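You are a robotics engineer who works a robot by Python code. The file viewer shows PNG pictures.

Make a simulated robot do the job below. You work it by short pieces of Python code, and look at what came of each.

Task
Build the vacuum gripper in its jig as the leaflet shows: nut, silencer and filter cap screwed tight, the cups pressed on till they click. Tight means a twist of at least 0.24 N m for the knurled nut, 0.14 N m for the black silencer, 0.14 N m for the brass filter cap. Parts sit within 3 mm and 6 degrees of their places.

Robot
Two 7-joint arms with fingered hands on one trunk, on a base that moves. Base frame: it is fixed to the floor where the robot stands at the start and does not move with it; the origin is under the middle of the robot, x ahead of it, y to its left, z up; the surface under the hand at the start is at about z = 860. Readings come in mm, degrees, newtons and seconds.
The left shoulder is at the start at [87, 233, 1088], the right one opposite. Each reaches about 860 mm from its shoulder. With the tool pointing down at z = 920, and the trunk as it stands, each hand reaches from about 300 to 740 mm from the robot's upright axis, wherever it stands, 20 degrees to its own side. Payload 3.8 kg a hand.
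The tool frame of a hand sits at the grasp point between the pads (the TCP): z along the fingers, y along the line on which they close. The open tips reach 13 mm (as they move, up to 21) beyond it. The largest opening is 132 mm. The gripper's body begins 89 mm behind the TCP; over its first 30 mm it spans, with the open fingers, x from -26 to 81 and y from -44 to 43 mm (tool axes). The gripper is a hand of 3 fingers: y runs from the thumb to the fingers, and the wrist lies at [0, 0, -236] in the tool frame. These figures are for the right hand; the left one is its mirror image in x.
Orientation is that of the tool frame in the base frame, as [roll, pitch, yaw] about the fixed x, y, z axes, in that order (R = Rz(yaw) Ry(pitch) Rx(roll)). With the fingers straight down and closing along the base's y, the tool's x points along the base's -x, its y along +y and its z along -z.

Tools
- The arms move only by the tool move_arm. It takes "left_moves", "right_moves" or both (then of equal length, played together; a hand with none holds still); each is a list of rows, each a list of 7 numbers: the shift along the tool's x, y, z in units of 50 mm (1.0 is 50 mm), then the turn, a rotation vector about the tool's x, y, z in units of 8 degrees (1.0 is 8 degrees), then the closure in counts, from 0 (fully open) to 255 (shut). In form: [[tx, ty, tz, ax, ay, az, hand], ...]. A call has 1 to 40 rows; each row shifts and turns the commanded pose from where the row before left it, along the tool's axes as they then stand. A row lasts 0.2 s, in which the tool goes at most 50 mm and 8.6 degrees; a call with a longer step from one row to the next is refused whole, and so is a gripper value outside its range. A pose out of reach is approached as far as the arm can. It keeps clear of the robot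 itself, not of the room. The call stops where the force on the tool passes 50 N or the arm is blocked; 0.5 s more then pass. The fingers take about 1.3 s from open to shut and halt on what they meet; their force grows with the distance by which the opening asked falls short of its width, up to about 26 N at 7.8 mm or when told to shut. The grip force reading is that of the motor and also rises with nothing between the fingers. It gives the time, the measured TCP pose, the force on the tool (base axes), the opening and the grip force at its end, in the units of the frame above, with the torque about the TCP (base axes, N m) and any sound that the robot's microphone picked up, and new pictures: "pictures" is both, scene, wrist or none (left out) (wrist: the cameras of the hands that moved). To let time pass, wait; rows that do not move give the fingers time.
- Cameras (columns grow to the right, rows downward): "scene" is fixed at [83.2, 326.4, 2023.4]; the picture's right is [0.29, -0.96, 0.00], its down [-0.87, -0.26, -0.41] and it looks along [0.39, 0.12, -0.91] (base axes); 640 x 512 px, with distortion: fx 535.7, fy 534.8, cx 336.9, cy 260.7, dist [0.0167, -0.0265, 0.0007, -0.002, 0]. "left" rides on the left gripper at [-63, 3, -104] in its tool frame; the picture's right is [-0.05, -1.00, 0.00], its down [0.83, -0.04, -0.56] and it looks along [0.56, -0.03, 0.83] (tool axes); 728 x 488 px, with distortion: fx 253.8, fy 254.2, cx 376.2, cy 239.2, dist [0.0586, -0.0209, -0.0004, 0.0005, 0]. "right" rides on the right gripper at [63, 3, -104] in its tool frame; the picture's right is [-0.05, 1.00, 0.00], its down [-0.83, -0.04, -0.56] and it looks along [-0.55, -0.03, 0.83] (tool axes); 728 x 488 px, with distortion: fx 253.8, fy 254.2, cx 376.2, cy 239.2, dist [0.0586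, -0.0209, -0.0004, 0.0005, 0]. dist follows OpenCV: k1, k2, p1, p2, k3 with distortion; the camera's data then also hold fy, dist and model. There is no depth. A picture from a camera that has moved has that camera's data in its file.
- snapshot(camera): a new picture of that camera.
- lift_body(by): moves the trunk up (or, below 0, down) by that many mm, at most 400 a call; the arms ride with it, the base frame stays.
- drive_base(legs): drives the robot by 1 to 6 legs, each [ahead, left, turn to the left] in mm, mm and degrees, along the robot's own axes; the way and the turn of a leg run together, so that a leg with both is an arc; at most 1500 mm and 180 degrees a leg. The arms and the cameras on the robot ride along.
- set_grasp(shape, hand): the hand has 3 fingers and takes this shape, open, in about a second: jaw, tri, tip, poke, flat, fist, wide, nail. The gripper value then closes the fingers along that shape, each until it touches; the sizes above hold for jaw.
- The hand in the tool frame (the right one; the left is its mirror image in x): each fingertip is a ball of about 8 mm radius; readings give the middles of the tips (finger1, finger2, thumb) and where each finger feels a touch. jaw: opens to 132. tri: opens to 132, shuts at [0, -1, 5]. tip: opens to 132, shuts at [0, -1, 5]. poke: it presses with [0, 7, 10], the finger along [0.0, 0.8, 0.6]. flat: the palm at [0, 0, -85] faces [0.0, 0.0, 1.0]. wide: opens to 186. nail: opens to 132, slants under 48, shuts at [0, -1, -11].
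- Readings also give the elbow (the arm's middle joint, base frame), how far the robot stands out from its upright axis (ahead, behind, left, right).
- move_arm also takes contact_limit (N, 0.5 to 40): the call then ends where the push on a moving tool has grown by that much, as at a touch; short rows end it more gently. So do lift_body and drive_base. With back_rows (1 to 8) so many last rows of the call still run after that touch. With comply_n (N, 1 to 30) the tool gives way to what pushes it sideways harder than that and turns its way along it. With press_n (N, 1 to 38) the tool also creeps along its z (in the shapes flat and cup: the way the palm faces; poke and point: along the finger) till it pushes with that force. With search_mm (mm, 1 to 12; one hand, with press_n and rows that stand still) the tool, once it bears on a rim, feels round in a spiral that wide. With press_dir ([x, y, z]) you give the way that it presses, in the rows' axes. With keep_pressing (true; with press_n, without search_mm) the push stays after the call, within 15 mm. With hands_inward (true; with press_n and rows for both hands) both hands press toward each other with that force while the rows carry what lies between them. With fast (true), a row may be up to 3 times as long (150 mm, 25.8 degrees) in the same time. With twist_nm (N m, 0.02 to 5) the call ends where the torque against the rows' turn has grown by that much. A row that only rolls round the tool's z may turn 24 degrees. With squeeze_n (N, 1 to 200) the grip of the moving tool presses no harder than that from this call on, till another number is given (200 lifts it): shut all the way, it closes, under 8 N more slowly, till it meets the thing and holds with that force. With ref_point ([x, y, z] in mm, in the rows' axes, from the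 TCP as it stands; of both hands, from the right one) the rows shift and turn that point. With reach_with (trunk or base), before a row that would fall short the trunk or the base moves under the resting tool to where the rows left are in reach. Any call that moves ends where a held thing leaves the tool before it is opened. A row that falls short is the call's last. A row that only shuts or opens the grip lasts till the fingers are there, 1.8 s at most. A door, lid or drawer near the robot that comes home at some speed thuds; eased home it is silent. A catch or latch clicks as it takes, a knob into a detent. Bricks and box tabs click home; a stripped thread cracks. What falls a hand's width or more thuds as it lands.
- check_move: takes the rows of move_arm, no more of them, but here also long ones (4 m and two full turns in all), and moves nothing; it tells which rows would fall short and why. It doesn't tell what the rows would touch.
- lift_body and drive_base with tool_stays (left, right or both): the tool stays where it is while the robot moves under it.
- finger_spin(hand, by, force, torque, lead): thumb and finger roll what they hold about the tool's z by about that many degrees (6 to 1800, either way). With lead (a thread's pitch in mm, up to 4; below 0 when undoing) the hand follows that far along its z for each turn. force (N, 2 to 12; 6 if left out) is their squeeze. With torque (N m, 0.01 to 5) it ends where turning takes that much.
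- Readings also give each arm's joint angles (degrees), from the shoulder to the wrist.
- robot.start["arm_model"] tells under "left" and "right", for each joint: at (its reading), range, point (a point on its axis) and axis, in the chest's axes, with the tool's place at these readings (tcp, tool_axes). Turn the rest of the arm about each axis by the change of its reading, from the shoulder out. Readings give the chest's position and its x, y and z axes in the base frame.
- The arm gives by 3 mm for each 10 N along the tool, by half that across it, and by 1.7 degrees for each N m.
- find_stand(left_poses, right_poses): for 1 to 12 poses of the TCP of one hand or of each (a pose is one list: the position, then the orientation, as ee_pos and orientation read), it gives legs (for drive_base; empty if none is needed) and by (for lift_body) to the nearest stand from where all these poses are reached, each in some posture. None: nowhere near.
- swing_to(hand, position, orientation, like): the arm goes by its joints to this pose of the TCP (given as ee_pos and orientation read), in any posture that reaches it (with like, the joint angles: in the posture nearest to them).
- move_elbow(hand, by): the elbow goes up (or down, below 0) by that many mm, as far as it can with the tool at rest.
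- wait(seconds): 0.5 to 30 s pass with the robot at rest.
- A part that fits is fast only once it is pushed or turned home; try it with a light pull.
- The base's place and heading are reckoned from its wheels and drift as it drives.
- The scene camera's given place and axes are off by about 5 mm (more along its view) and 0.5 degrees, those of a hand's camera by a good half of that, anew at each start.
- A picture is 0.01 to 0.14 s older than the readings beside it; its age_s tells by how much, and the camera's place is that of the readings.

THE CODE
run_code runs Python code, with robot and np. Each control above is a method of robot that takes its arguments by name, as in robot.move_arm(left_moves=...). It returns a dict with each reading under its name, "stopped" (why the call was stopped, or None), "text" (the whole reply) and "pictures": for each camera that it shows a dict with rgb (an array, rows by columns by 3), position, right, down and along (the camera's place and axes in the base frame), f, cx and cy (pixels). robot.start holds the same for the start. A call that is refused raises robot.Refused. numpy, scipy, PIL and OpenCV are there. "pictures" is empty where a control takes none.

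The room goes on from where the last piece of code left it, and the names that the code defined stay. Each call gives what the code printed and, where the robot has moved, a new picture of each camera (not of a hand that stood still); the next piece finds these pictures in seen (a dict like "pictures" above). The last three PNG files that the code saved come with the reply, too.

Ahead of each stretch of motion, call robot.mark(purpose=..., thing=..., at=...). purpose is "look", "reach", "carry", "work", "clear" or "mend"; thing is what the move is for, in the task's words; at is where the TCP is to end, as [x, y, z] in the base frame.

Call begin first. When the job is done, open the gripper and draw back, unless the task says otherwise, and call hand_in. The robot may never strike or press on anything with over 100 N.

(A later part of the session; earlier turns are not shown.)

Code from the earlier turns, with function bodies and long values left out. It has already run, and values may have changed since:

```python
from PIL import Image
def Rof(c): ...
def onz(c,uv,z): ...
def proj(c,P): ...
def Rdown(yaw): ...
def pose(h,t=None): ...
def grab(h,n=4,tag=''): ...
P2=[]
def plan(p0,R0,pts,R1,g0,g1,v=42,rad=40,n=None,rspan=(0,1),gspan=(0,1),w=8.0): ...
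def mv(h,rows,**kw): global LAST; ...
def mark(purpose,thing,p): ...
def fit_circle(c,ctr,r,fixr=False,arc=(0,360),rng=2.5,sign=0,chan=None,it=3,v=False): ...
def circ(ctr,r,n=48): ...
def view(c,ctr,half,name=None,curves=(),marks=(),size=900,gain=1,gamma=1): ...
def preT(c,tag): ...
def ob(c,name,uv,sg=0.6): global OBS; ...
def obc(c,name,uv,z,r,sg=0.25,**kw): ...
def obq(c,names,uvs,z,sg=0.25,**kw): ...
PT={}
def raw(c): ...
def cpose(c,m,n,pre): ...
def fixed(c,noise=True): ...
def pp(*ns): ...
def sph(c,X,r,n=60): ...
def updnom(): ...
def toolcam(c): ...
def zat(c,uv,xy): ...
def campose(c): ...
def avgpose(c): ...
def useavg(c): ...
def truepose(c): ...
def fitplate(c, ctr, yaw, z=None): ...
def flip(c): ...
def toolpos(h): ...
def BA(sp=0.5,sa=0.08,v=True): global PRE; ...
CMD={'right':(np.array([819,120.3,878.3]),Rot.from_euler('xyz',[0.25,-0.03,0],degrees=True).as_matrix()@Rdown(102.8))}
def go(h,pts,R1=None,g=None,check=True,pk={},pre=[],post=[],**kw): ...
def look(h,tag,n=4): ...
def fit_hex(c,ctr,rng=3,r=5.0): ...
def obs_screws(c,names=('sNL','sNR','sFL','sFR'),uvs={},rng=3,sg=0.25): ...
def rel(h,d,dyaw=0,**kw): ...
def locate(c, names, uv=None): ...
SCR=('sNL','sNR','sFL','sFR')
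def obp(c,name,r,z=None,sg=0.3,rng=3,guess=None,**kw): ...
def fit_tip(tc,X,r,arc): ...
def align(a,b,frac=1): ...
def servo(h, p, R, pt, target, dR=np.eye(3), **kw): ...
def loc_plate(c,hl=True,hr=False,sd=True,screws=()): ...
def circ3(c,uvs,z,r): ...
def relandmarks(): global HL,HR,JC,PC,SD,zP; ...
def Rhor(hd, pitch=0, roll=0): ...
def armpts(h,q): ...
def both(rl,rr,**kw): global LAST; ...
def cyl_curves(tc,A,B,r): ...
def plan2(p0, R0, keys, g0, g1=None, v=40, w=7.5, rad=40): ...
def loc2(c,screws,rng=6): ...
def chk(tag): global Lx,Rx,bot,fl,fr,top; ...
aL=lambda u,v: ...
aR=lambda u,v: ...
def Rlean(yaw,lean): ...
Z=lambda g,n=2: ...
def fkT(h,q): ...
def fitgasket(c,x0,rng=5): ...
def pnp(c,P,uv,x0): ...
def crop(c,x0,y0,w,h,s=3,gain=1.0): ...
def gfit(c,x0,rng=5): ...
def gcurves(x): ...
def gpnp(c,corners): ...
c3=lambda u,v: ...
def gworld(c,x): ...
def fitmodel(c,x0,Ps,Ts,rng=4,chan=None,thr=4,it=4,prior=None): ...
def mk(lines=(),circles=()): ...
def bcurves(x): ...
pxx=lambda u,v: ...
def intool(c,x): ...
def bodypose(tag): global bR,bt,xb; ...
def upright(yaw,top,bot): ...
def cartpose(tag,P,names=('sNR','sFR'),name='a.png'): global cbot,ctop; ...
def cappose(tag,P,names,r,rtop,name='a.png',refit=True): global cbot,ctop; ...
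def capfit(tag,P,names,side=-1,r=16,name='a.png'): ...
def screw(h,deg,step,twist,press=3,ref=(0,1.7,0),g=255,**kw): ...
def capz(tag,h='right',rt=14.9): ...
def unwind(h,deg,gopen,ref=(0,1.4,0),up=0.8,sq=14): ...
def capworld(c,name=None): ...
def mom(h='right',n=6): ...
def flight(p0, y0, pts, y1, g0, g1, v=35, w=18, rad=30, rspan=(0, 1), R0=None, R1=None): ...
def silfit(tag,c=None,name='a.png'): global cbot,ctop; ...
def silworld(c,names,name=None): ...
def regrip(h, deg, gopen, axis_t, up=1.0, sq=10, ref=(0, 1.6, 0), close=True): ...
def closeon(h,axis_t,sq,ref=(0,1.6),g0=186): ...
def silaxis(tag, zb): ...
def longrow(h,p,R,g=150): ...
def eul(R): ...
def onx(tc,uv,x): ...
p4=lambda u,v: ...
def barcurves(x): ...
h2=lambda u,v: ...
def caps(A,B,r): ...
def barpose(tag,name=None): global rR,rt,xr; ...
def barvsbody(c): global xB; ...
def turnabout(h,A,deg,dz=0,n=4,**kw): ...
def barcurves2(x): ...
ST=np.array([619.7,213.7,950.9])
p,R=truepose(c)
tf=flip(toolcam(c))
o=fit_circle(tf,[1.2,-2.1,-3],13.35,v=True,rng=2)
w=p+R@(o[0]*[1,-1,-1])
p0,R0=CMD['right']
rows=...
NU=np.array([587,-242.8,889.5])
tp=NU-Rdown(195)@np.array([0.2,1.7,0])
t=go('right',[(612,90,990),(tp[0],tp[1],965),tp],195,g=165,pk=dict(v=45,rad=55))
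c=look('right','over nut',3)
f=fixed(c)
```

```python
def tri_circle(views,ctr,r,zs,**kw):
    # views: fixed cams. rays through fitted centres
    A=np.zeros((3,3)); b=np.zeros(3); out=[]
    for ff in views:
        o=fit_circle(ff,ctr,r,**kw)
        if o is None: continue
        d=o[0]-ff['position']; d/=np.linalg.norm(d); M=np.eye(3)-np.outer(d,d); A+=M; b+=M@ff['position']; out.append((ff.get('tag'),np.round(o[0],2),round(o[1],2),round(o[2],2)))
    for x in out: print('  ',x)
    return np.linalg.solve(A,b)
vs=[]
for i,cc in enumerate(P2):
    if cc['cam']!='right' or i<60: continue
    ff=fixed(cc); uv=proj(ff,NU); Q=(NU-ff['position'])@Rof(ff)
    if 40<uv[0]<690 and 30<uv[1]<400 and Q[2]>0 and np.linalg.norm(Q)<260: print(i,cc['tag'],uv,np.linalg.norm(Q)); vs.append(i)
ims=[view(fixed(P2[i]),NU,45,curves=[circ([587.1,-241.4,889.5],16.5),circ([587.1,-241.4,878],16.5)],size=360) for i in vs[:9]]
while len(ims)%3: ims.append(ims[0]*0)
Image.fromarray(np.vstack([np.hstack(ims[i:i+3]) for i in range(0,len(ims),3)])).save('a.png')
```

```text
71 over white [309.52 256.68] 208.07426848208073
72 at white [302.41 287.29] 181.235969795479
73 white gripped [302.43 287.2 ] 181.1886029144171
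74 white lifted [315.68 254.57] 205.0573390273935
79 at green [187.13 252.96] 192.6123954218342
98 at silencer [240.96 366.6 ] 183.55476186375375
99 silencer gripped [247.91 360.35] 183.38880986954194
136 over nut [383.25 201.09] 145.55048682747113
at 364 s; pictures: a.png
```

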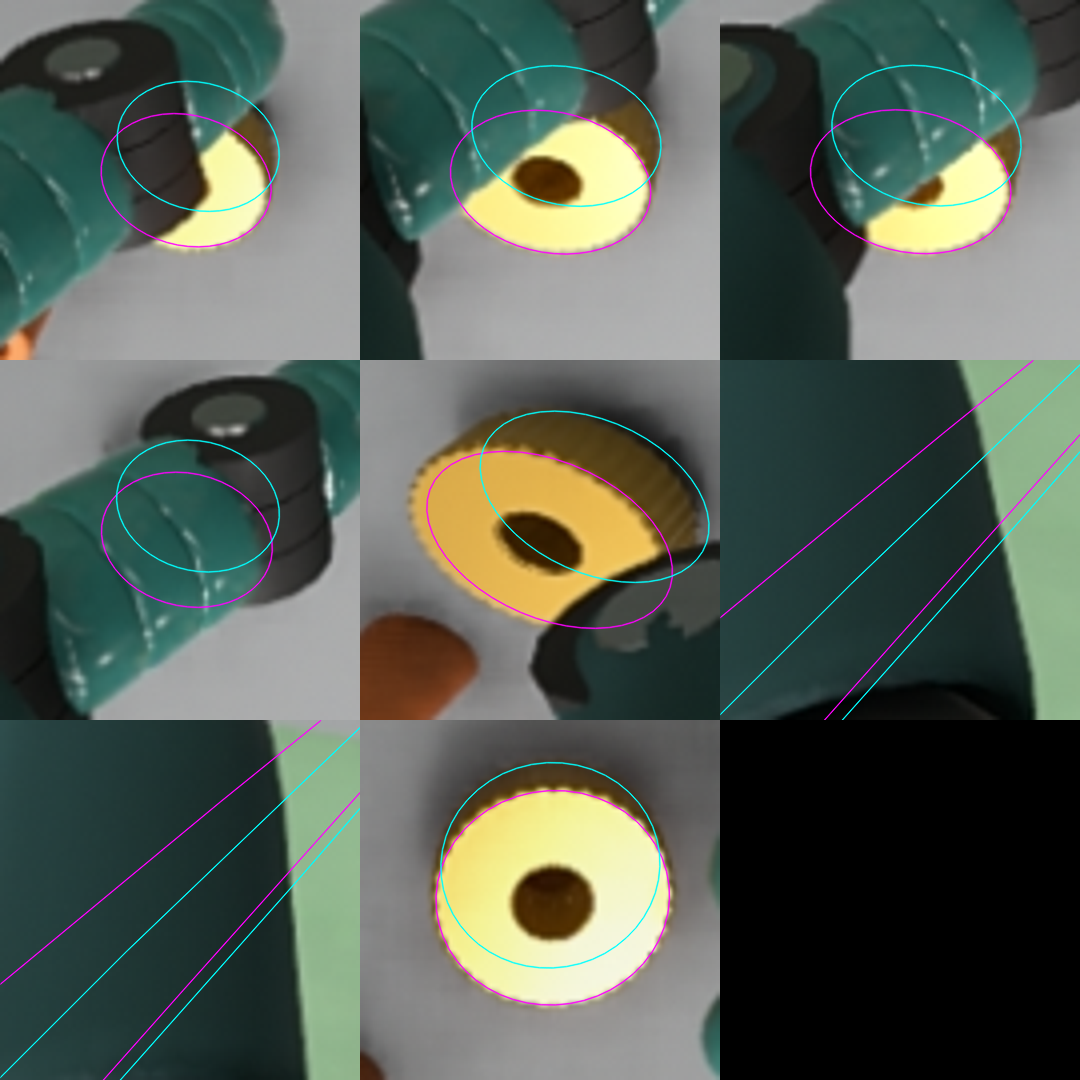

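```python
NU=np.array([587.14,-241.4,889.7])
p,R=truepose(c); tp=NU-R@np.array([0.3,1.7,0.9]); d=tp-p; print(tp,d); d[:2]*=0.6; d[2]+=2.5
t=rel('right',d,g=174,pk=dict(v=7),contact_limit=4)
c=look('right','at nut',3)
tf=flip(toolcam(c)); p,R=truepose(c); print(p)
zt=NU[2]-p[2]
o=fit_circle(tf,[0,-2,zt],16.5,v=True,rng=4,arc=(80,280)); print(fit_circle(tf,o[0],5.4,v=True,rng=2))
view(tf,[0,-2,zt],70,'a.png',curves=[circ([0.3,-1.7,zt],16.5)],size=980)
```

```text
[ 587.87 -242.97  890.6 ] [  1.02   2.99 -24.55]
right p [ 589.64 -242.19  890.7 ] yaw 194.9 tilt [0.19 0.05] F [-0.1   0.26 -0.9 ] M [-0.03 -0.01 -0.01] w 42.1 gf 0.1 stop: None
   > right joints allow a turn about the tool's z of: [230.0, -110.0]
   tips [[12.2, 28.3, 5.8], [-12.4, 29.0, 5.3], [0.6, -29.6, 4.2]] q [47.0, 103.6, -52.9, 121.9, 92.6, -67.4, -60.6]
look at nut [ 589.96 -241.62  890.72] 194.90 [0.17 0.05] vs cmd [1.71 0.98 2.76] [ 0.05 -0.17 -0.1 ]
[ 589.96 -241.62  890.72]
circle [ 2.79 -0.75 -1.02] r 16.51 rms 0.17 48
circle [ 2.81 -0.69 -1.02] r 5.82 rms 0.06 48
(array([ 2.81, -0.69, -1.02]), np.float64(5.822930903716352), np.float64(0.05640839829027))
a.png origin (312, 151) scale 7
at 365 s; pictures: scene, right, a.png
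```

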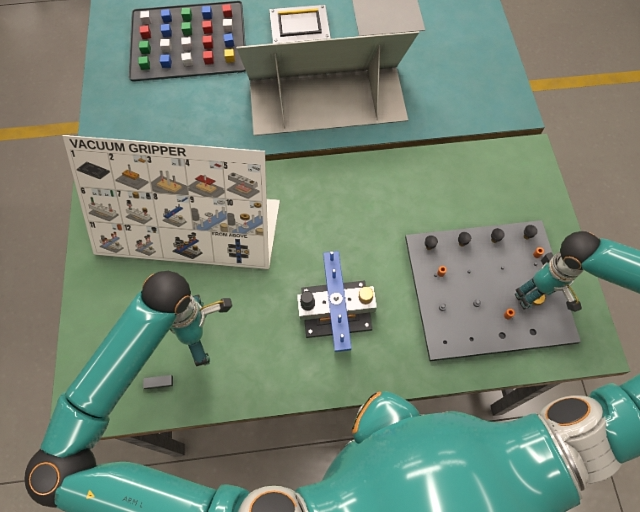

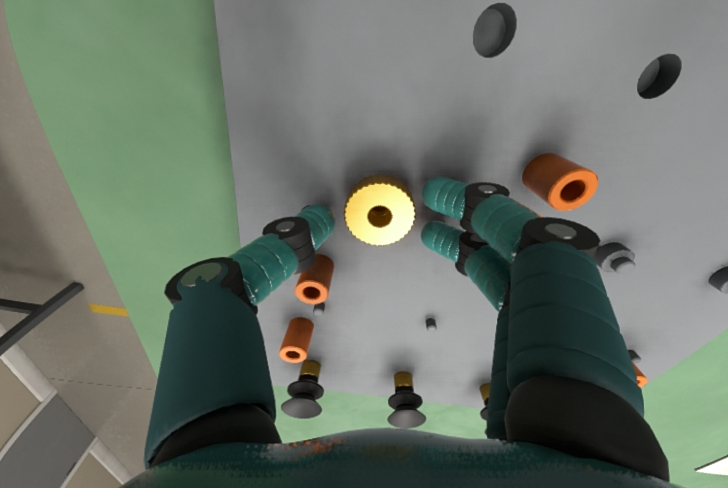

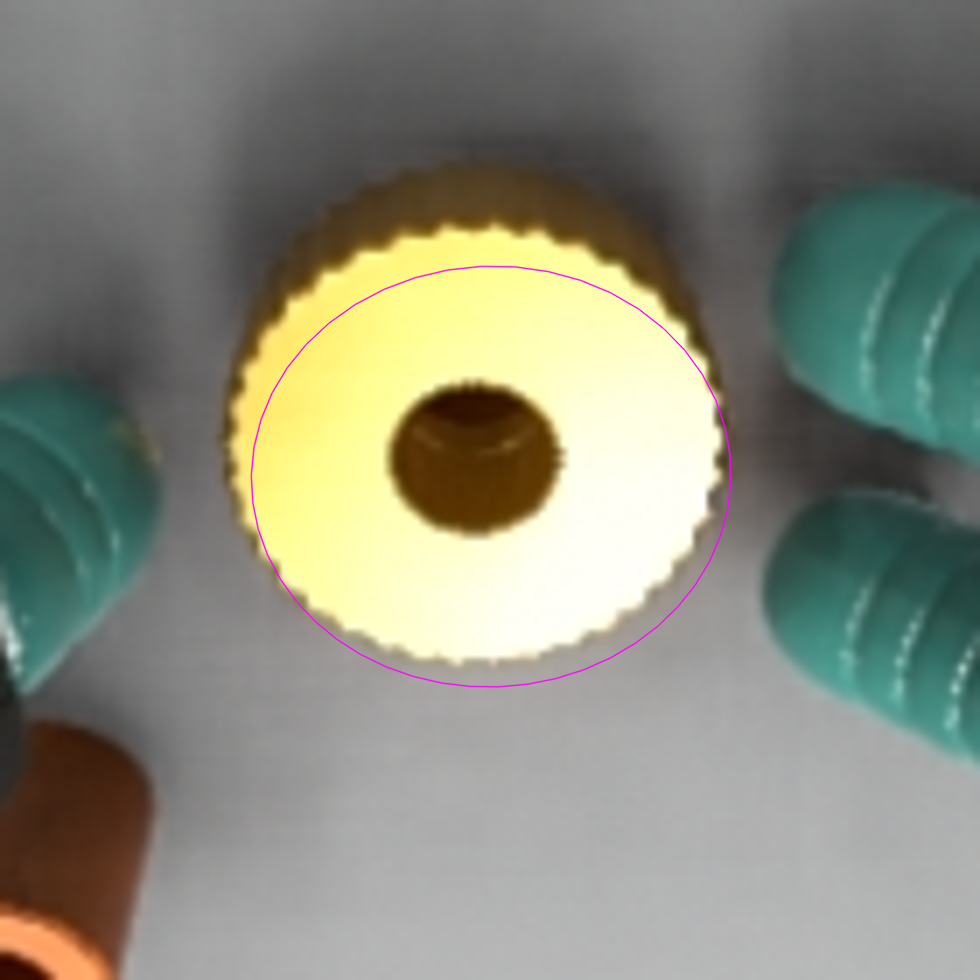

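```python
dd=np.array([1.3,-0.5,0.0])
rows=[[dd[0]/50,dd[1]/50,0,0,0,0,182],[0,0,0,0,0,0,188]]+[[0,0,0,0,0,0,g] for g in (196,206,222,255,255)]
p0,R0=CMD['right']
t=mv('right',rows,squeeze_n=8); CMD['right']=(p0+R0@dd,R0)
c=look('right','nut gripped',3)
tf=flip(toolcam(c)); p,R=truepose(c); print(p)
zt=NU[2]-p[2]
o=fit_circle(tf,[0.3,-1.7,zt],5.8,v=True,rng=4); print(zt)
view(tf,[0,-2,zt],70,'a.png',curves=[circ([0.3,-1.7,zt],16.5)],size=980)
```

```text
right p [ 589.75 -243.89  891.6 ] yaw 194.9 tilt [0.19 0.05] F [-0.19  0.31 -0.3 ] M [-0.02 -0.01 -0.02] w 29.1 gf 6.9 stop: None
   > right_touch: [[9.2, 15.9, 5.0], [-7.5, 15.2, 3.7], [0.4, -14.4, 3.0]]
   > right joints allow a turn about the tool's z of: [230.0, -110.0]
   tips [[11.8, 21.4, 4.9], [-11.9, 21.3, 3.7], [0.0, -21.8, 4.3]] q [46.8, 103.9, -52.9, 122.1, 92.6, -67.2, -60.7]
look nut gripped [ 589.62 -243.16  891.61] 194.99 [ 0.18 -0.03] vs cmd [2.5  0.25 3.66] [-0.03 -0.18 -0.01]
[ 589.62 -243.16  891.61]
circle [ 0.83 -1.45 -1.91] r 5.92 rms 0.06 48
-1.9080106142153
a.png origin (312, 150) scale 7
at 367 s; pictures: scene, right, a.png
```

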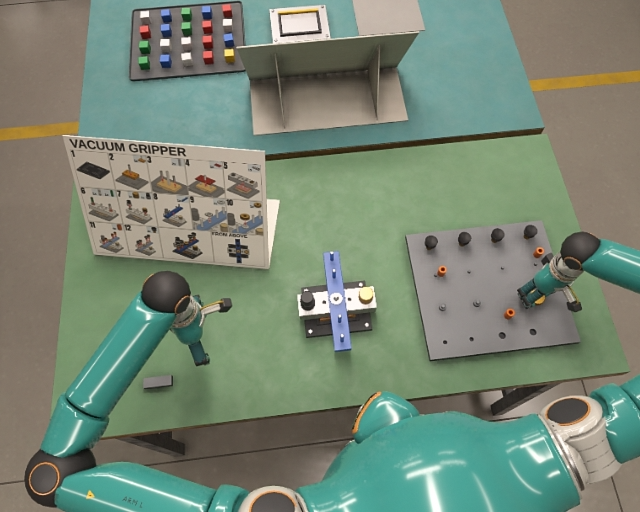

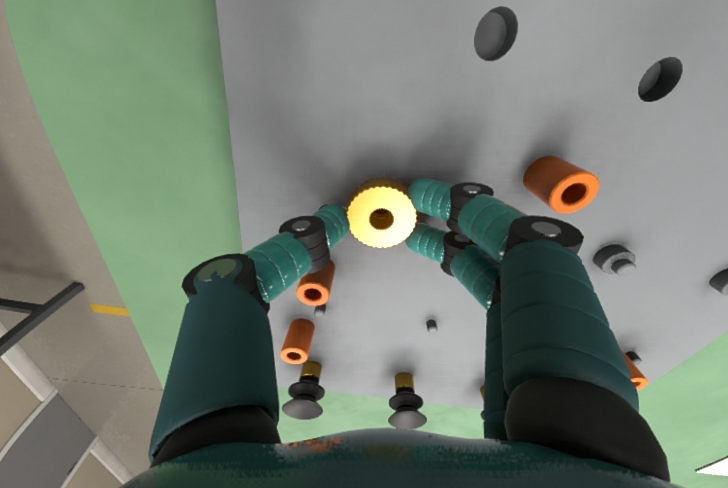

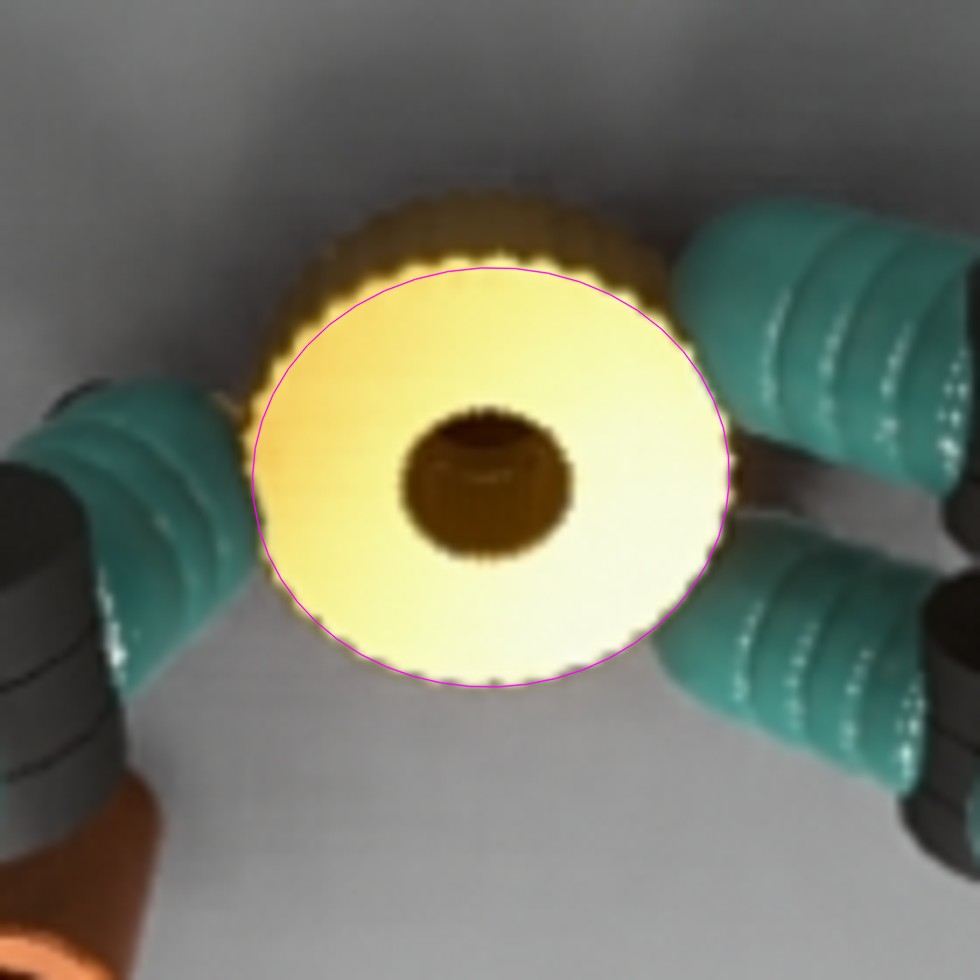

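```python
NT=np.array([0.6,1.5,1.4])
R1=Rdown(225); tp=ST-R1@NT; tp[2]=972
mark('carry','knurled nut',[tp[0],tp[1],958])
p0,R0=CMD['right']
pre=[[0,0,-x/50,0,0,0,255] for x in (2,4,8)]
pm=p0+np.array([0,0,14.])
tq=tp+np.array([-1.0,0,0])
rows=pre+plan(pm,R0,[pm+[0,0,60],(610,90,992),tq+[0,0,20],tq],R1,255,255,v=42,rad=40,rspan=(0.1,0.85))
print(robot.check_move(right_moves=rows)['text'][:30],len(rows))
t=mv('right',rows); CMD['right']=(tq,R1)
c=look('right','nut over stud',3)
tf=flip(toolcam(c))
print(fit_circle(tf,[0.6,-1.5,-1.4],5.85,v=True,rng=2))
f=fixed(c)
view(f,ST,(200,150),'b.png',curves=[circ(ST,5),circ([620.1,214.2,932],13.5)],marks=[PT[n] for n in SCR],size=1200)
```

```text
every row is in reach
right fi 18
right p [601.29 -76.73 980.7 ] yaw 208.0 tilt [ 0.23 -0.22] F [-0.06  0.36 -0.1 ] M [-0.    0.02 -0.01] w 13.7 gf 0.1 stop: stopped in row 11 (right hand): the held thing left the tool; the commanded pose is now the measured one
   > right joints allow a turn about the tool's z of: [210.0, -120.0]
   > heard: thud
   > stopped in row 11 (right hand): the held thing left the tool; the commanded pose is now the measured one
   tips [[12.1, 13.0, 4.5], [-12.8, 16.4, 4.9], [-0.1, -14.8, 3.9]] q [71.3, 77.9, -48.8, 125.0, 94.8, -95.5, -44.7]
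look nut over stud [601.68 -75.01 980.79] 208.01 [ 0.18 -0.23] vs cmd [ -18.51 -288.08    8.79] [ -0.2   -0.21 -16.99]
circle [ 0.54 -1.81 -1.4 ] r 5.94 rms 0.40 29
(array([ 0.54, -1.81, -1.4 ]), np.float64(5.9355623981141825), np.float64(0.3988691509563079))
b.png origin (478, 199) scale 3
at 370 s; pictures: scene, right, b.png
```

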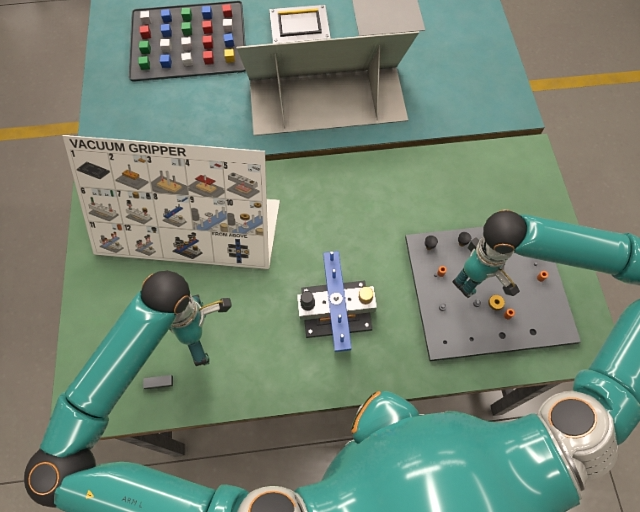

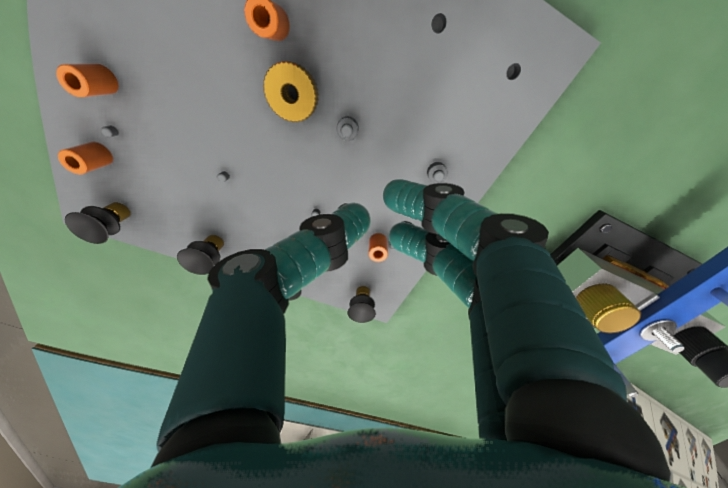

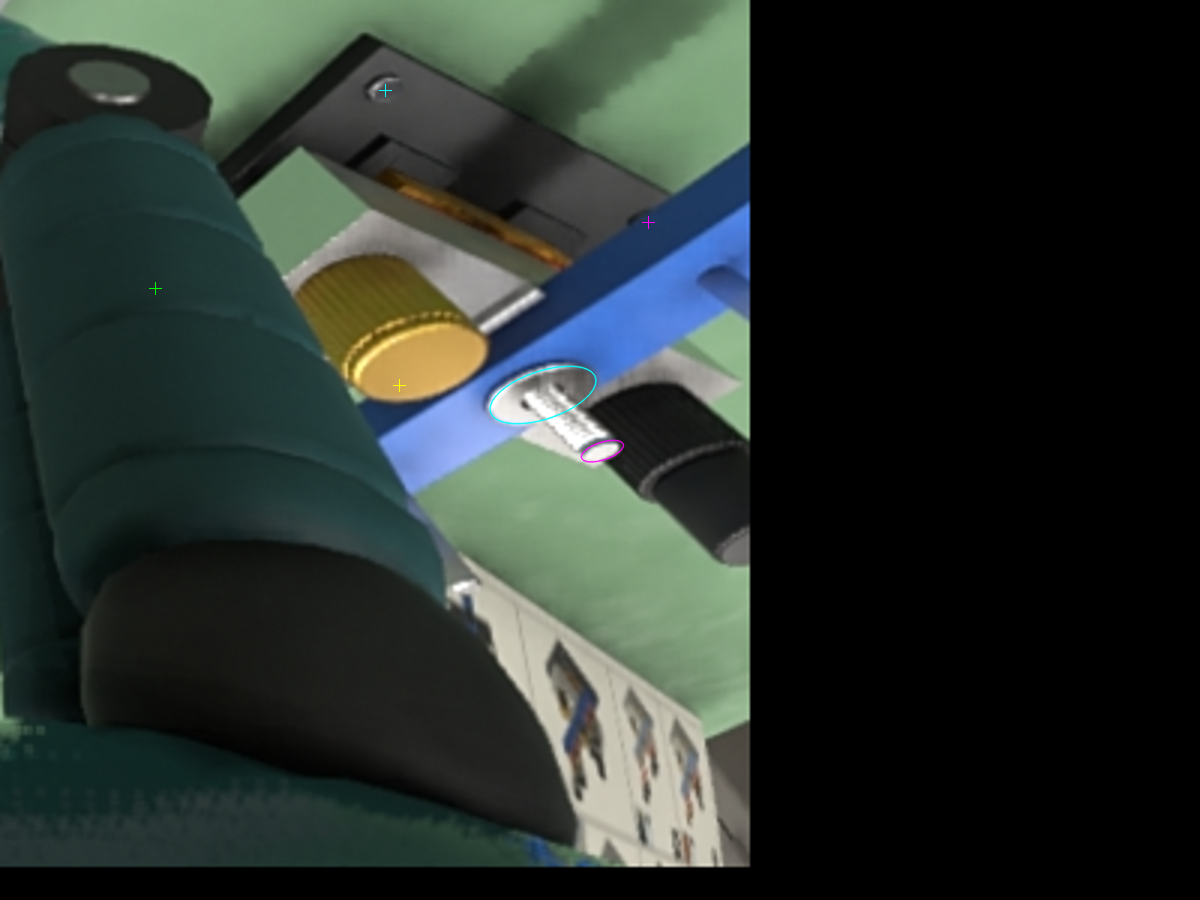

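```python
CMD['right']=pose('right')
cN=c; f=fixed(c)
view(f,[291,92],(90,92),'a.png',size=1100,gain=1.2)
cs=grab('scene',4,'nut fell')
view(cs,[495,295],(95,80),'b.png',size=1140)
print(onz(f,[[290,92]],888))
```

```text
a.png origin (201, 0) scale 6
b.png origin (400, 215) scale 6
[ 584.68 -148.61  888.  ]
at 370 s; pictures: a.png, b.png
```

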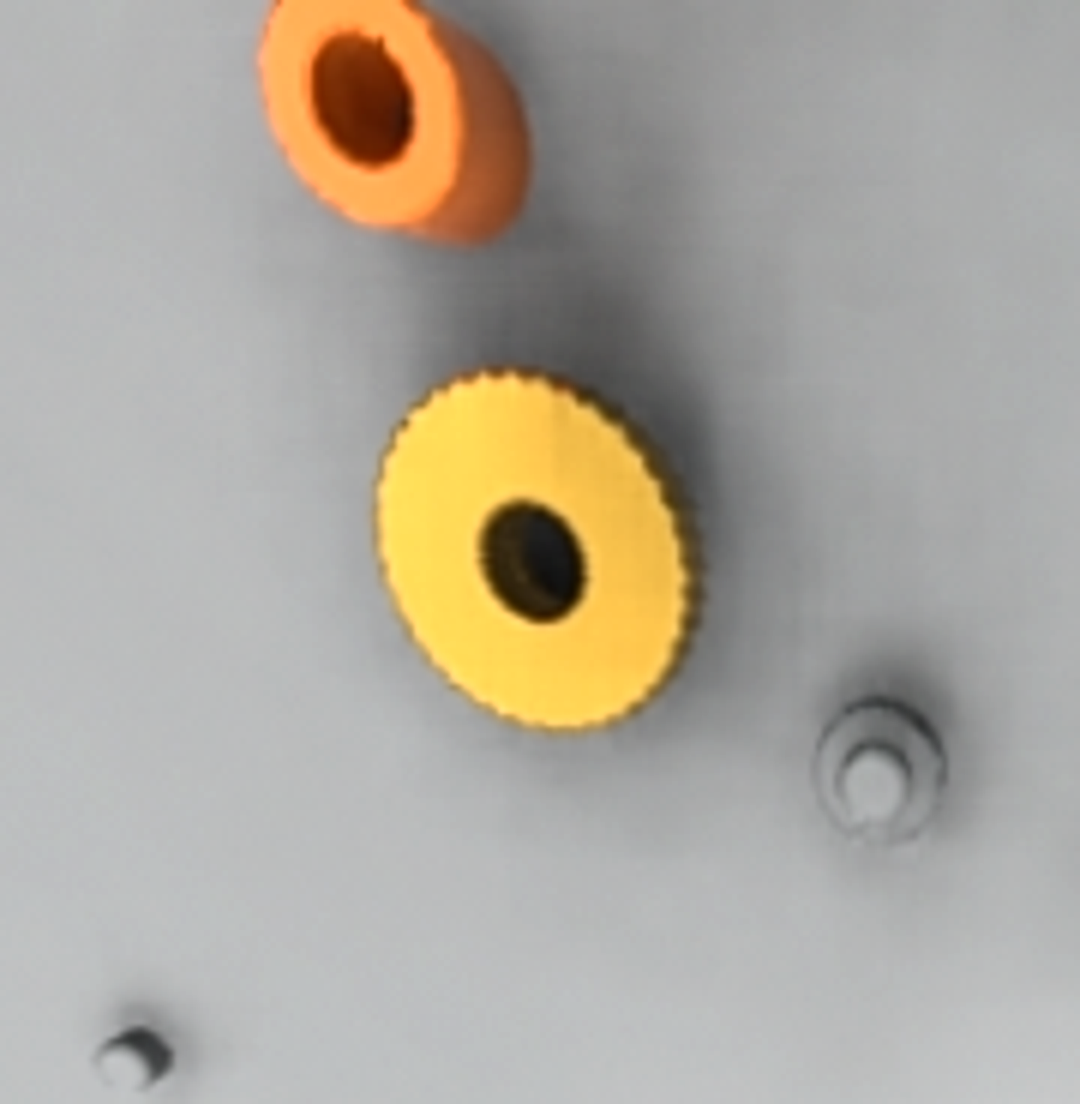

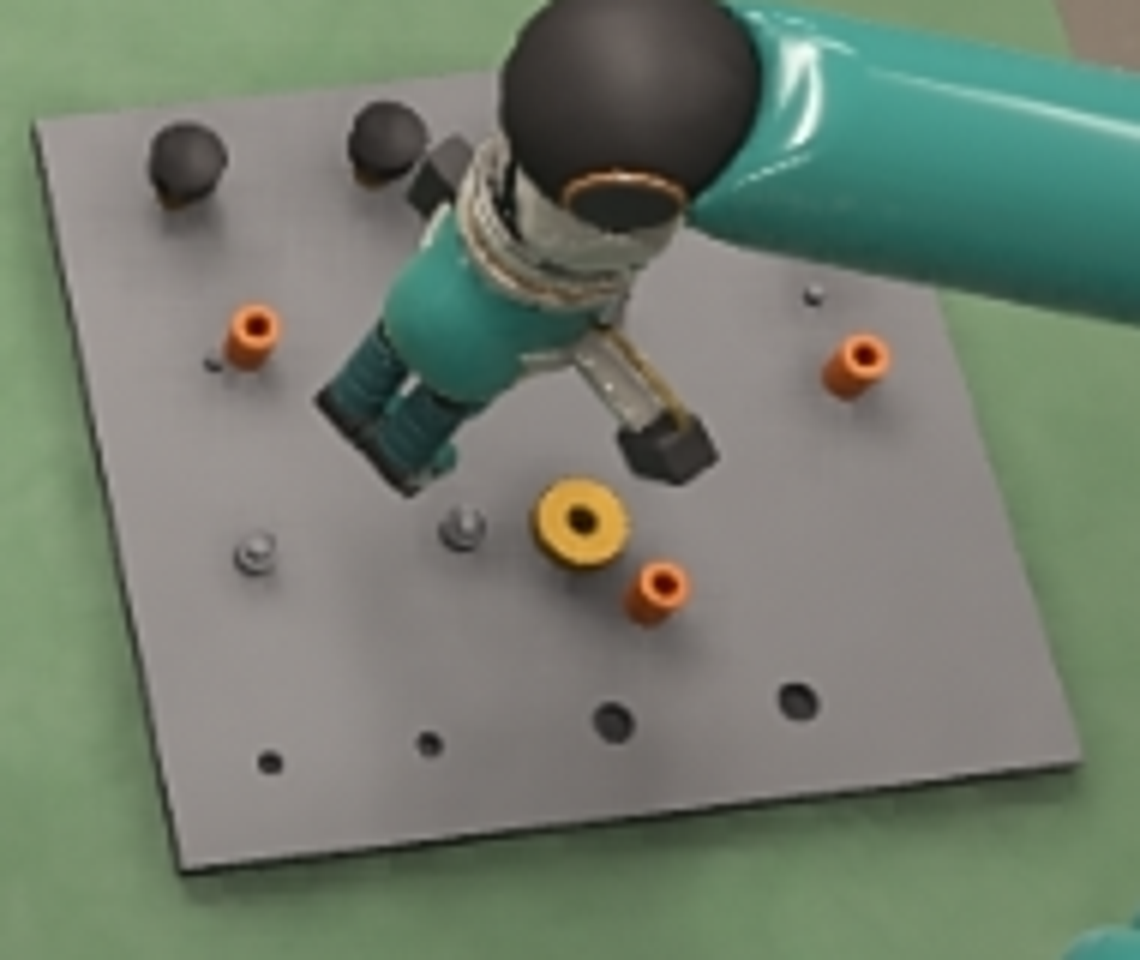

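```python
for z in (886,888,889.7,891):
    g=onz(f,[[290,93]],z); print(z,fit_circle(f,g,16.5,rng=3),fit_circle(f,g,5.8,rng=2))
g=onz(f,[[290,93]],889.7); o=fit_circle(f,g,16.5,rng=3)
M=mk(circles=[((0,0,0),16.6,60),((0,0,0),5.85,24)])
x,res,n=fitmodel(f,np.r_[o[0],0,0,0],*M,rng=2,prior=[100,100,100,100,100,0.01]); print(x,res,n)
view(f,[291,92],(60,60),'a.png',size=1080,gain=1.5,gamma=0.7,curves=[circ(o[0],16.5),circ(o[0]-[0,0,10],16.5),circ(o[0]-[0,0,15.7],10)])
for nm,pp in dict(sl2=(554.7,-170.1),sl1=(674.9,-40.3),sl3=(636.2,-269.9),sl4=(695.9,-277.1)).items():
    print(nm,fit_circle(f,[*pp,897.6],9,rng=3))
```

```text
886 (array([ 585.86, -149.25,  886.  ]), np.float64(16.732445070940877), np.float64(0.13377770607403125)) (array([ 586.03, -149.31,  886.  ]), np.float64(5.863498346500338), np.float64(0.06531741721630174))
888 (array([ 585.47, -148.77,  888.  ]), np.float64(16.560580497664105), np.float64(0.1317577743048622)) (array([ 585.64, -148.83,  888.  ]), np.float64(5.8069182471916), np.float64(0.06440780564813574))
889.7 (array([ 585.13, -148.37,  889.7 ]), np.float64(16.427140859211747), np.float64(0.13129340227376807)) (array([ 585.31, -148.43,  889.7 ]), np.float64(5.754847298941059), np.float64(0.06411388604082431))
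891 (array([ 584.88, -148.05,  891.  ]), np.float64(16.31406195622231), np.float64(0.1297107646603328)) (array([ 585.05, -148.11,  891.  ]), np.float64(5.71694362240202), np.float64(0.06317962113230008))
[ 585.58 -148.83  887.85    0.33    0.76    0.  ] 0.14500865758310524 84
a.png origin (231, 32) scale 9
sl2 (array([ 554.68, -169.57,  897.6 ]), np.float64(8.763016760957633), np.float64(0.14830174788400188))
sl1 (array([675.27, -40.31, 897.6 ]), np.float64(8.695145362084517), np.float64(0.17683079444343855))
sl3 (array([ 635.87, -269.21,  897.6 ]), np.float64(8.819745070310622), np.float64(0.20012381086675))
sl4 (array([ 695.44, -276.87,  897.6 ]), np.float64(8.95319316383979), np.float64(0.1737866885100689))
at 370 s; pictures: a.png
```

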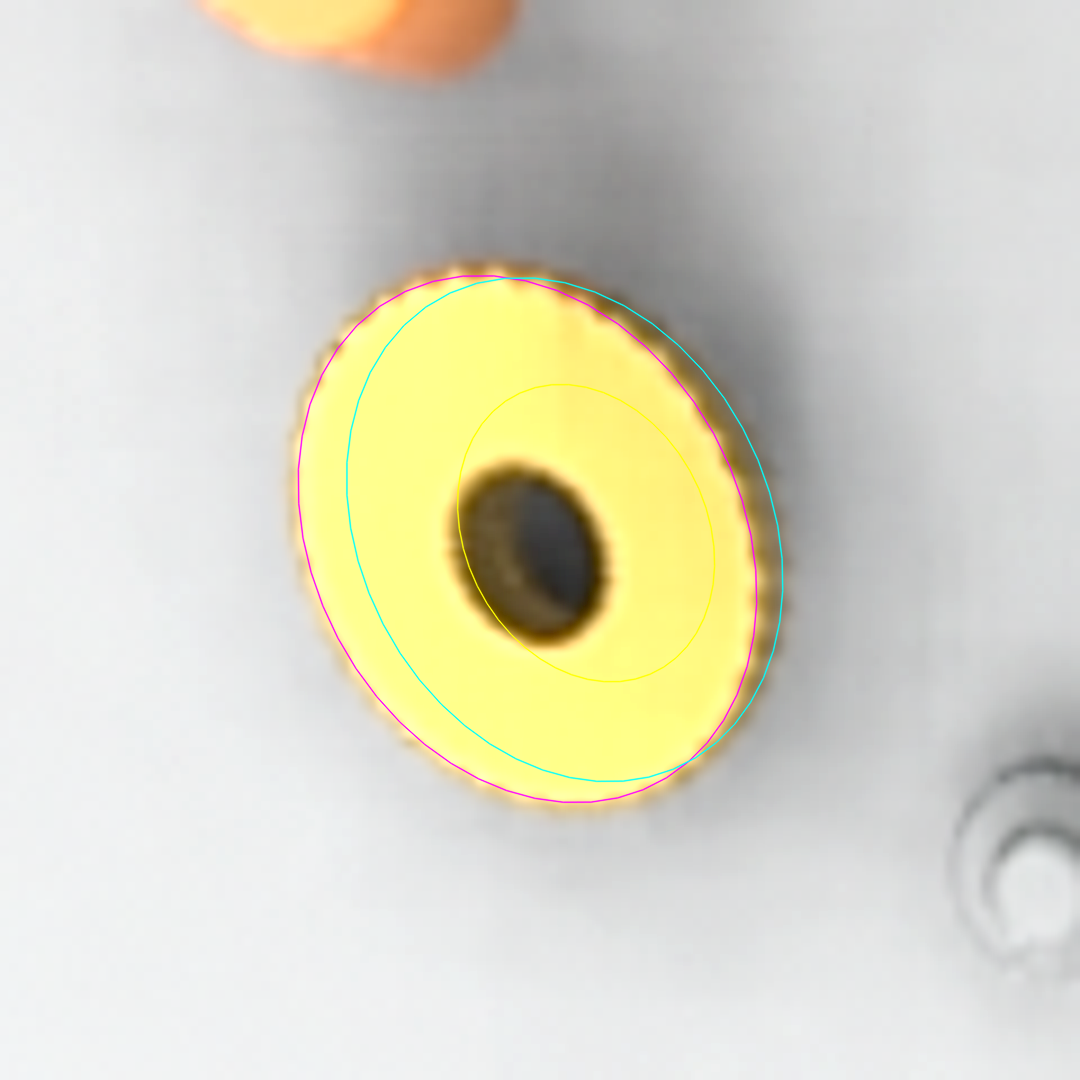

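```python
NU=np.array([585.2,-148.5,889.4])
R1=Rdown(232); tp=NU-R1@np.array([0.4,1.5,0]); tp[2]=903
mark('mend','knurled nut',[tp[0],tp[1],888.5])
t=go('right',[tp+[0,0,45],tp],R1,g=172,pk=dict(v=30,rad=35,gspan=(0,0.6),rspan=(0,0.8)))
c=look('right','over nut 2',3); f=fixed(c)
print(fit_circle(f,NU,16.5,v=True,rng=3,arc=(-60,140)),fit_circle(f,NU,5.8,v=True,rng=3))
print(tri_circle([f,fixed(cN)],NU,5.8,None,rng=3))
view(f,NU,90,'a.png',curves=[circ(NU,16.5),circ(NU-[0,0,10],16.5)],size=1080)
```

```text
right p [ 587.08 -146.64  902.9 ] yaw 231.8 tilt [-0.06 -0.08] F [-0.24 -0.77  0.1 ] M [-0.   -0.01 -0.01] w 42.4 gf 0.0 stop: None
   > right joints allow a turn about the tool's z of: [250.0, -90.0]
   tips [[12.4, 29.7, 6.2], [-12.3, 29.3, 6.2], [0.3, -31.4, 4.2]] q [54.6, 89.0, -49.9, 127.5, 87.3, -81.0, -78.9]
look over nut 2 [ 587.33 -145.79  902.87] 231.72 [-0.14 -0.02] vs cmd [ 0.7   3.32 -0.13] [-0.02  0.14 -0.28]
circle [ 586.17 -147.02  889.4 ] r 16.47 rms 0.13 48
circle [ 586.14 -146.94  889.4 ] r 5.83 rms 0.06 48
(array([ 586.17, -147.02,  889.4 ]), np.float64(16.47112066089278), np.float64(0.12746634078021302)) (array([ 586.14, -146.94,  889.4 ]), np.float64(5.828914322178743), np.float64(0.06251731829090013))
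   ('over nut 2', array([ 586.14, -146.94,  889.4 ]), np.float64(5.83), np.float64(0.06))
   ('nut over stud', array([ 585.36, -148.5 ,  889.4 ]), np.float64(5.77), np.float64(0.06))
[ 585.07 -147.92  892.05]
a.png origin (288, 114) scale 6
at 371 s; pictures: scene, right, a.png
```

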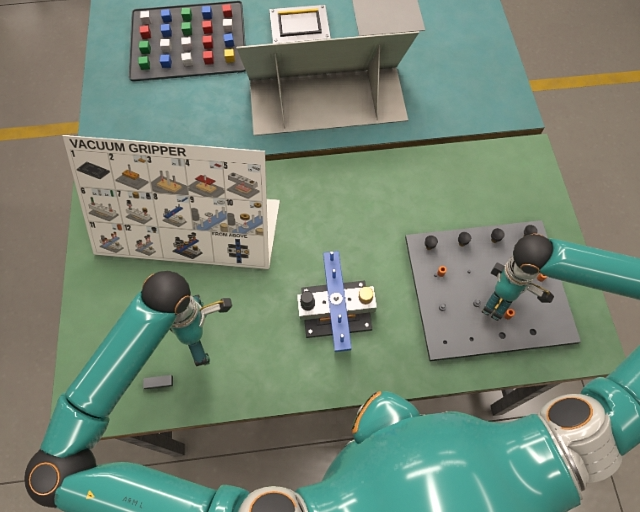

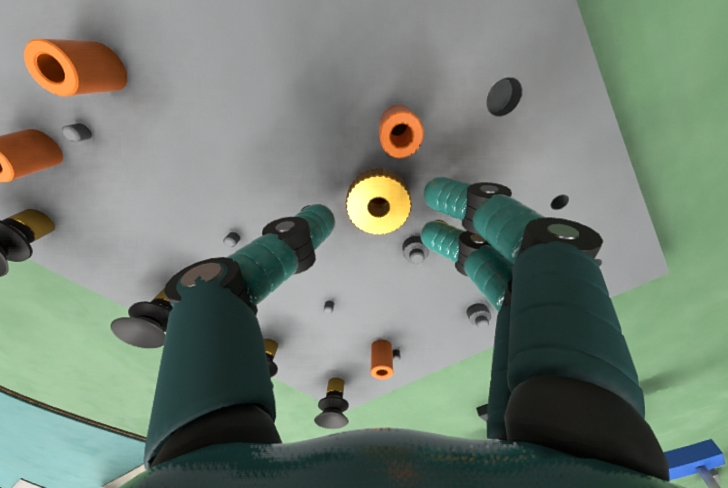

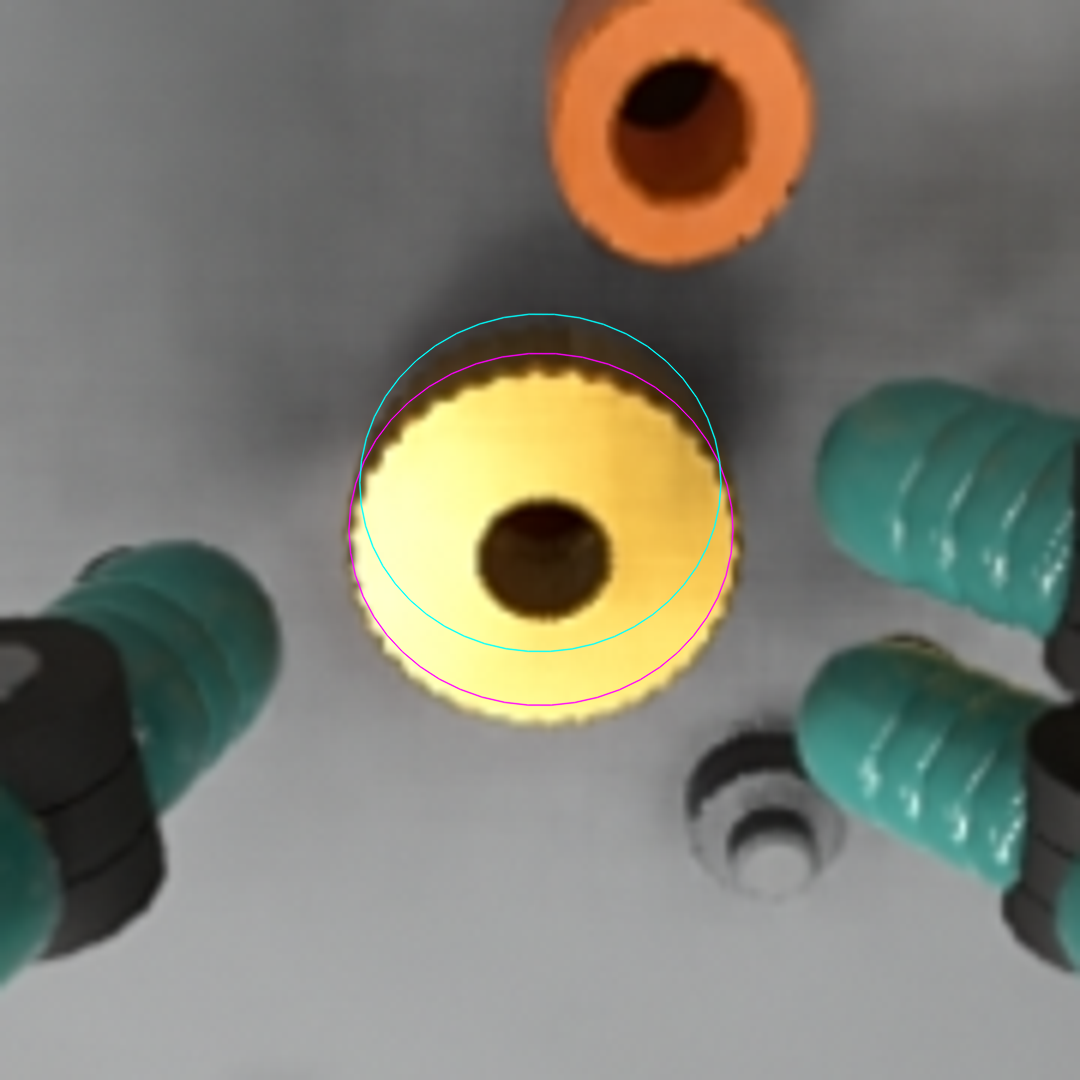

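```python
NU=np.array([585.9,-147.2,890.0])
p,R=truepose(c); tp=NU-R@np.array([0.4,1.5,0]); tp[2]=888.6; d=tp-p; print(R.T@(NU-p),tp,d); d[:2]*=0.5
t=rel('right',d,g=178,pk=dict(v=4),contact_limit=3)
c=look('right','at nut 2',3)
tf=flip(toolcam(c)); p,R=truepose(c); print(p)
zt=NU[2]-p[2]
o=fit_circle(tf,[0,-1.5,zt],16.5,v=True,rng=4,arc=(80,280)); print(fit_circle(tf,o[0],5.8,v=True,rng=2))
view(tf,[0,-2,zt],70,'a.png',curves=[circ([0.4,-1.5,zt],16.5)],size=980)
```

```text
[ 1.97  0.23 12.87] [ 587.33 -147.82  888.6 ] [ -0.    -2.02 -14.27]
right p [ 586.94 -149.65  889.9 ] yaw 231.6 tilt [-0.06 -0.08] F [-0.03 -0.31  0.4 ] M [-0.01  0.02 -0.02] w 39.2 gf 0.0 stop: None
   > right joints allow a turn about the tool's z of: [250.0, -90.0]
   tips [[11.8, 27.9, 6.6], [-11.7, 27.9, 5.3], [0.4, -28.7, 3.7]] q [53.1, 88.4, -50.8, 127.3, 85.4, -79.7, -78.8]
look at nut 2 [ 586.78 -148.93  889.49] 231.57 [-0.12 -0.07] vs cmd [0.15 1.19 0.75] [-0.07  0.12 -0.43]
[ 586.78 -148.93  889.49]
circle [-0.35 -1.05  0.51] r 16.51 rms 0.14 48
circle [-0.38 -1.09  0.51] r 5.85 rms 0.07 48
(array([-0.38, -1.09,  0.51]), np.float64(5.853925605582296), np.float64(0.07206057882329815))
a.png origin (312, 153) scale 7
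at 373 s; pictures: scene, right, a.png
```

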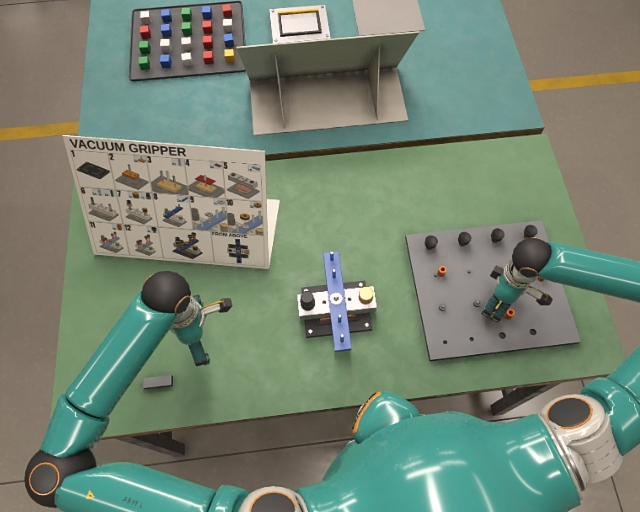

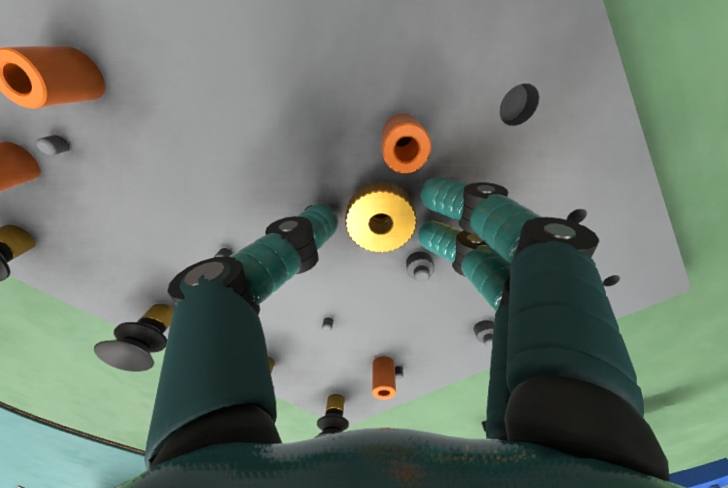

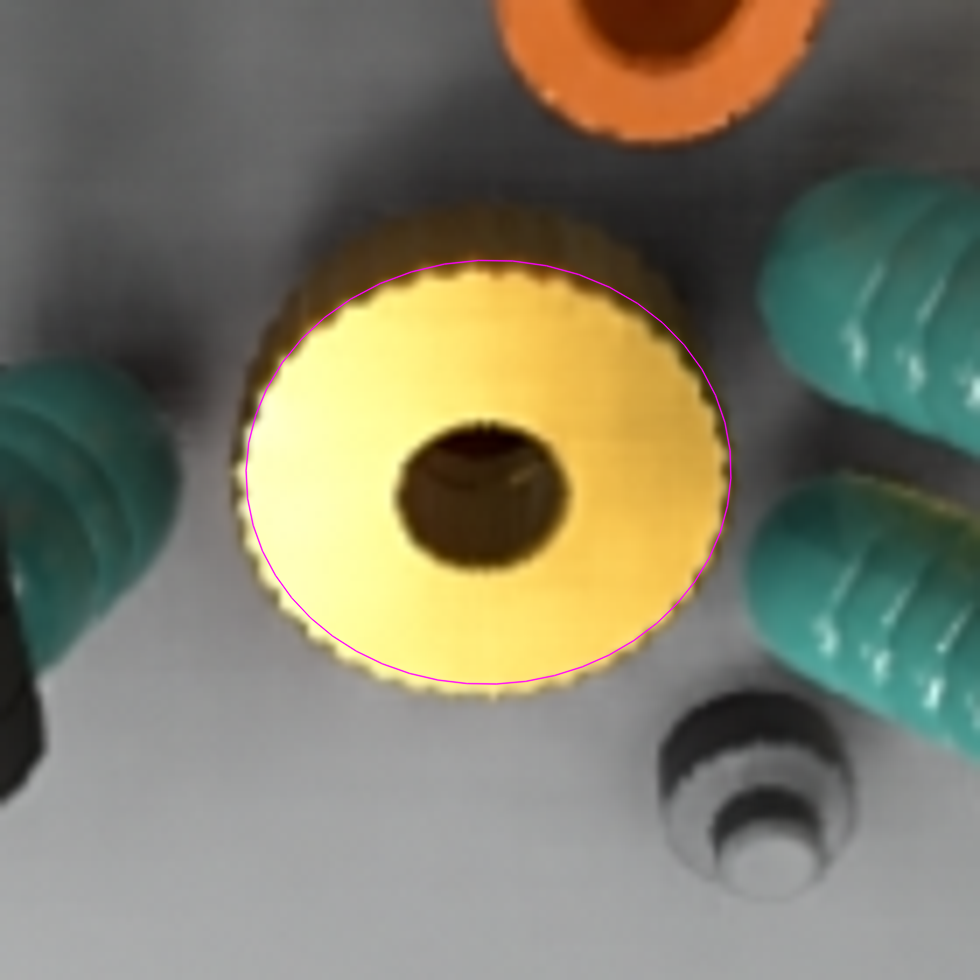

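```python
dd=np.array([-0.2,-0.1,0.5])
rows=[[dd[0]/50,dd[1]/50,dd[2]/50,0,0,0,186]]+[[0,0,0,0,0,0,g] for g in (194,204,220,255,255)]
p0,R0=CMD['right']
t=mv('right',rows,squeeze_n=12); CMD['right']=(p0+R0@dd,R0)
c1=look('right','nut gripped 2',3)
tf=flip(toolcam(c1)); p,R=truepose(c1); zt=NU[2]-p[2]; print(zt)
o=fit_circle(tf,[0.3,-1.5,zt],16.5,v=True,rng=3,arc=(130,230)); o=fit_circle(tf,[0.3,-1.5,zt],5.8,v=True,rng=3)
mark('carry','knurled nut',[620,212,958])
t=rel('right',[0,0,24],pk=dict(v=9))
c=look('right','nut lifted 2',3); tf2=flip(toolcam(c))
o=fit_circle(tf2,[0.3,-1.5,zt],16.5,v=True,rng=3,arc=(130,230)); o=fit_circle(tf2,[0.3,-1.5,zt],5.8,v=True,rng=3)
Image.fromarray(np.hstack([view(q,[0,-2,zt],60,curves=[circ([0.4,-1.5,zt],16.5)],size=720) for q in (tf,tf2)])).save('a.png')
```

```text
right p [ 585.54 -148.36  887.7 ] yaw 231.6 tilt [-0.06 -0.08] F [-0.49 -0.11 -0.3 ] M [-0.04 -0.02 -0.02] w 28.7 gf 12.0 stop: None
   > right_touch: [[7.6, 15.4, 3.3], [-8.8, 16.1, 3.8], [-0.5, -15.0, 3.0]]
   > right joints allow a turn about the tool's z of: [250.0, -90.0]
   tips [[12.0, 21.0, 3.8], [-11.8, 21.4, 3.2], [-0.6, -20.7, 2.8]] q [53.0, 88.4, -50.8, 127.2, 85.2, -79.6, -78.8]
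look nut gripped 2 [ 585.99 -148.39  887.73] 231.59 [-0.1  -0.04] vs cmd [-0.84  1.63 -0.51] [-0.04  0.1  -0.41]
2.2734887186652486
circle [-0.44 -1.82  2.27] r 16.23 rms 0.15 48
circle [-0.18 -1.85  2.27] r 5.84 rms 0.07 48
right p [ 587.37 -149.41  912.  ] yaw 231.6 tilt [-0.06 -0.08] F [ 0.23 -0.21 -0.9 ] M [-0.02  0.03 -0.03] w 28.7 gf 11.7 stop: None
   > right_touch: [[8.4, 15.8, 3.4], [-8.9, 15.5, 3.9], [0.1, -15.1, 3.4]]
   > right joints allow a turn about the tool's z of: [250.0, -90.0]
   tips [[12.0, 21.0, 3.8], [-11.8, 21.4, 3.2], [-0.6, -20.7, 2.8]] q [55.0, 90.0, -48.9, 127.6, 88.8, -81.6, -79.5]
look nut lifted 2 [ 587.72 -149.07  912.  ] 231.60 [-0.07 -0.09] vs cmd [ 0.89  0.95 -0.23] [-0.09  0.07 -0.4 ]
circle [-0.33 -1.83  2.27] r 16.31 rms 0.15 48
circle [-0.06 -1.87  2.27] r 5.91 rms 0.09 48
at 376 s; pictures: scene, right, a.png
```

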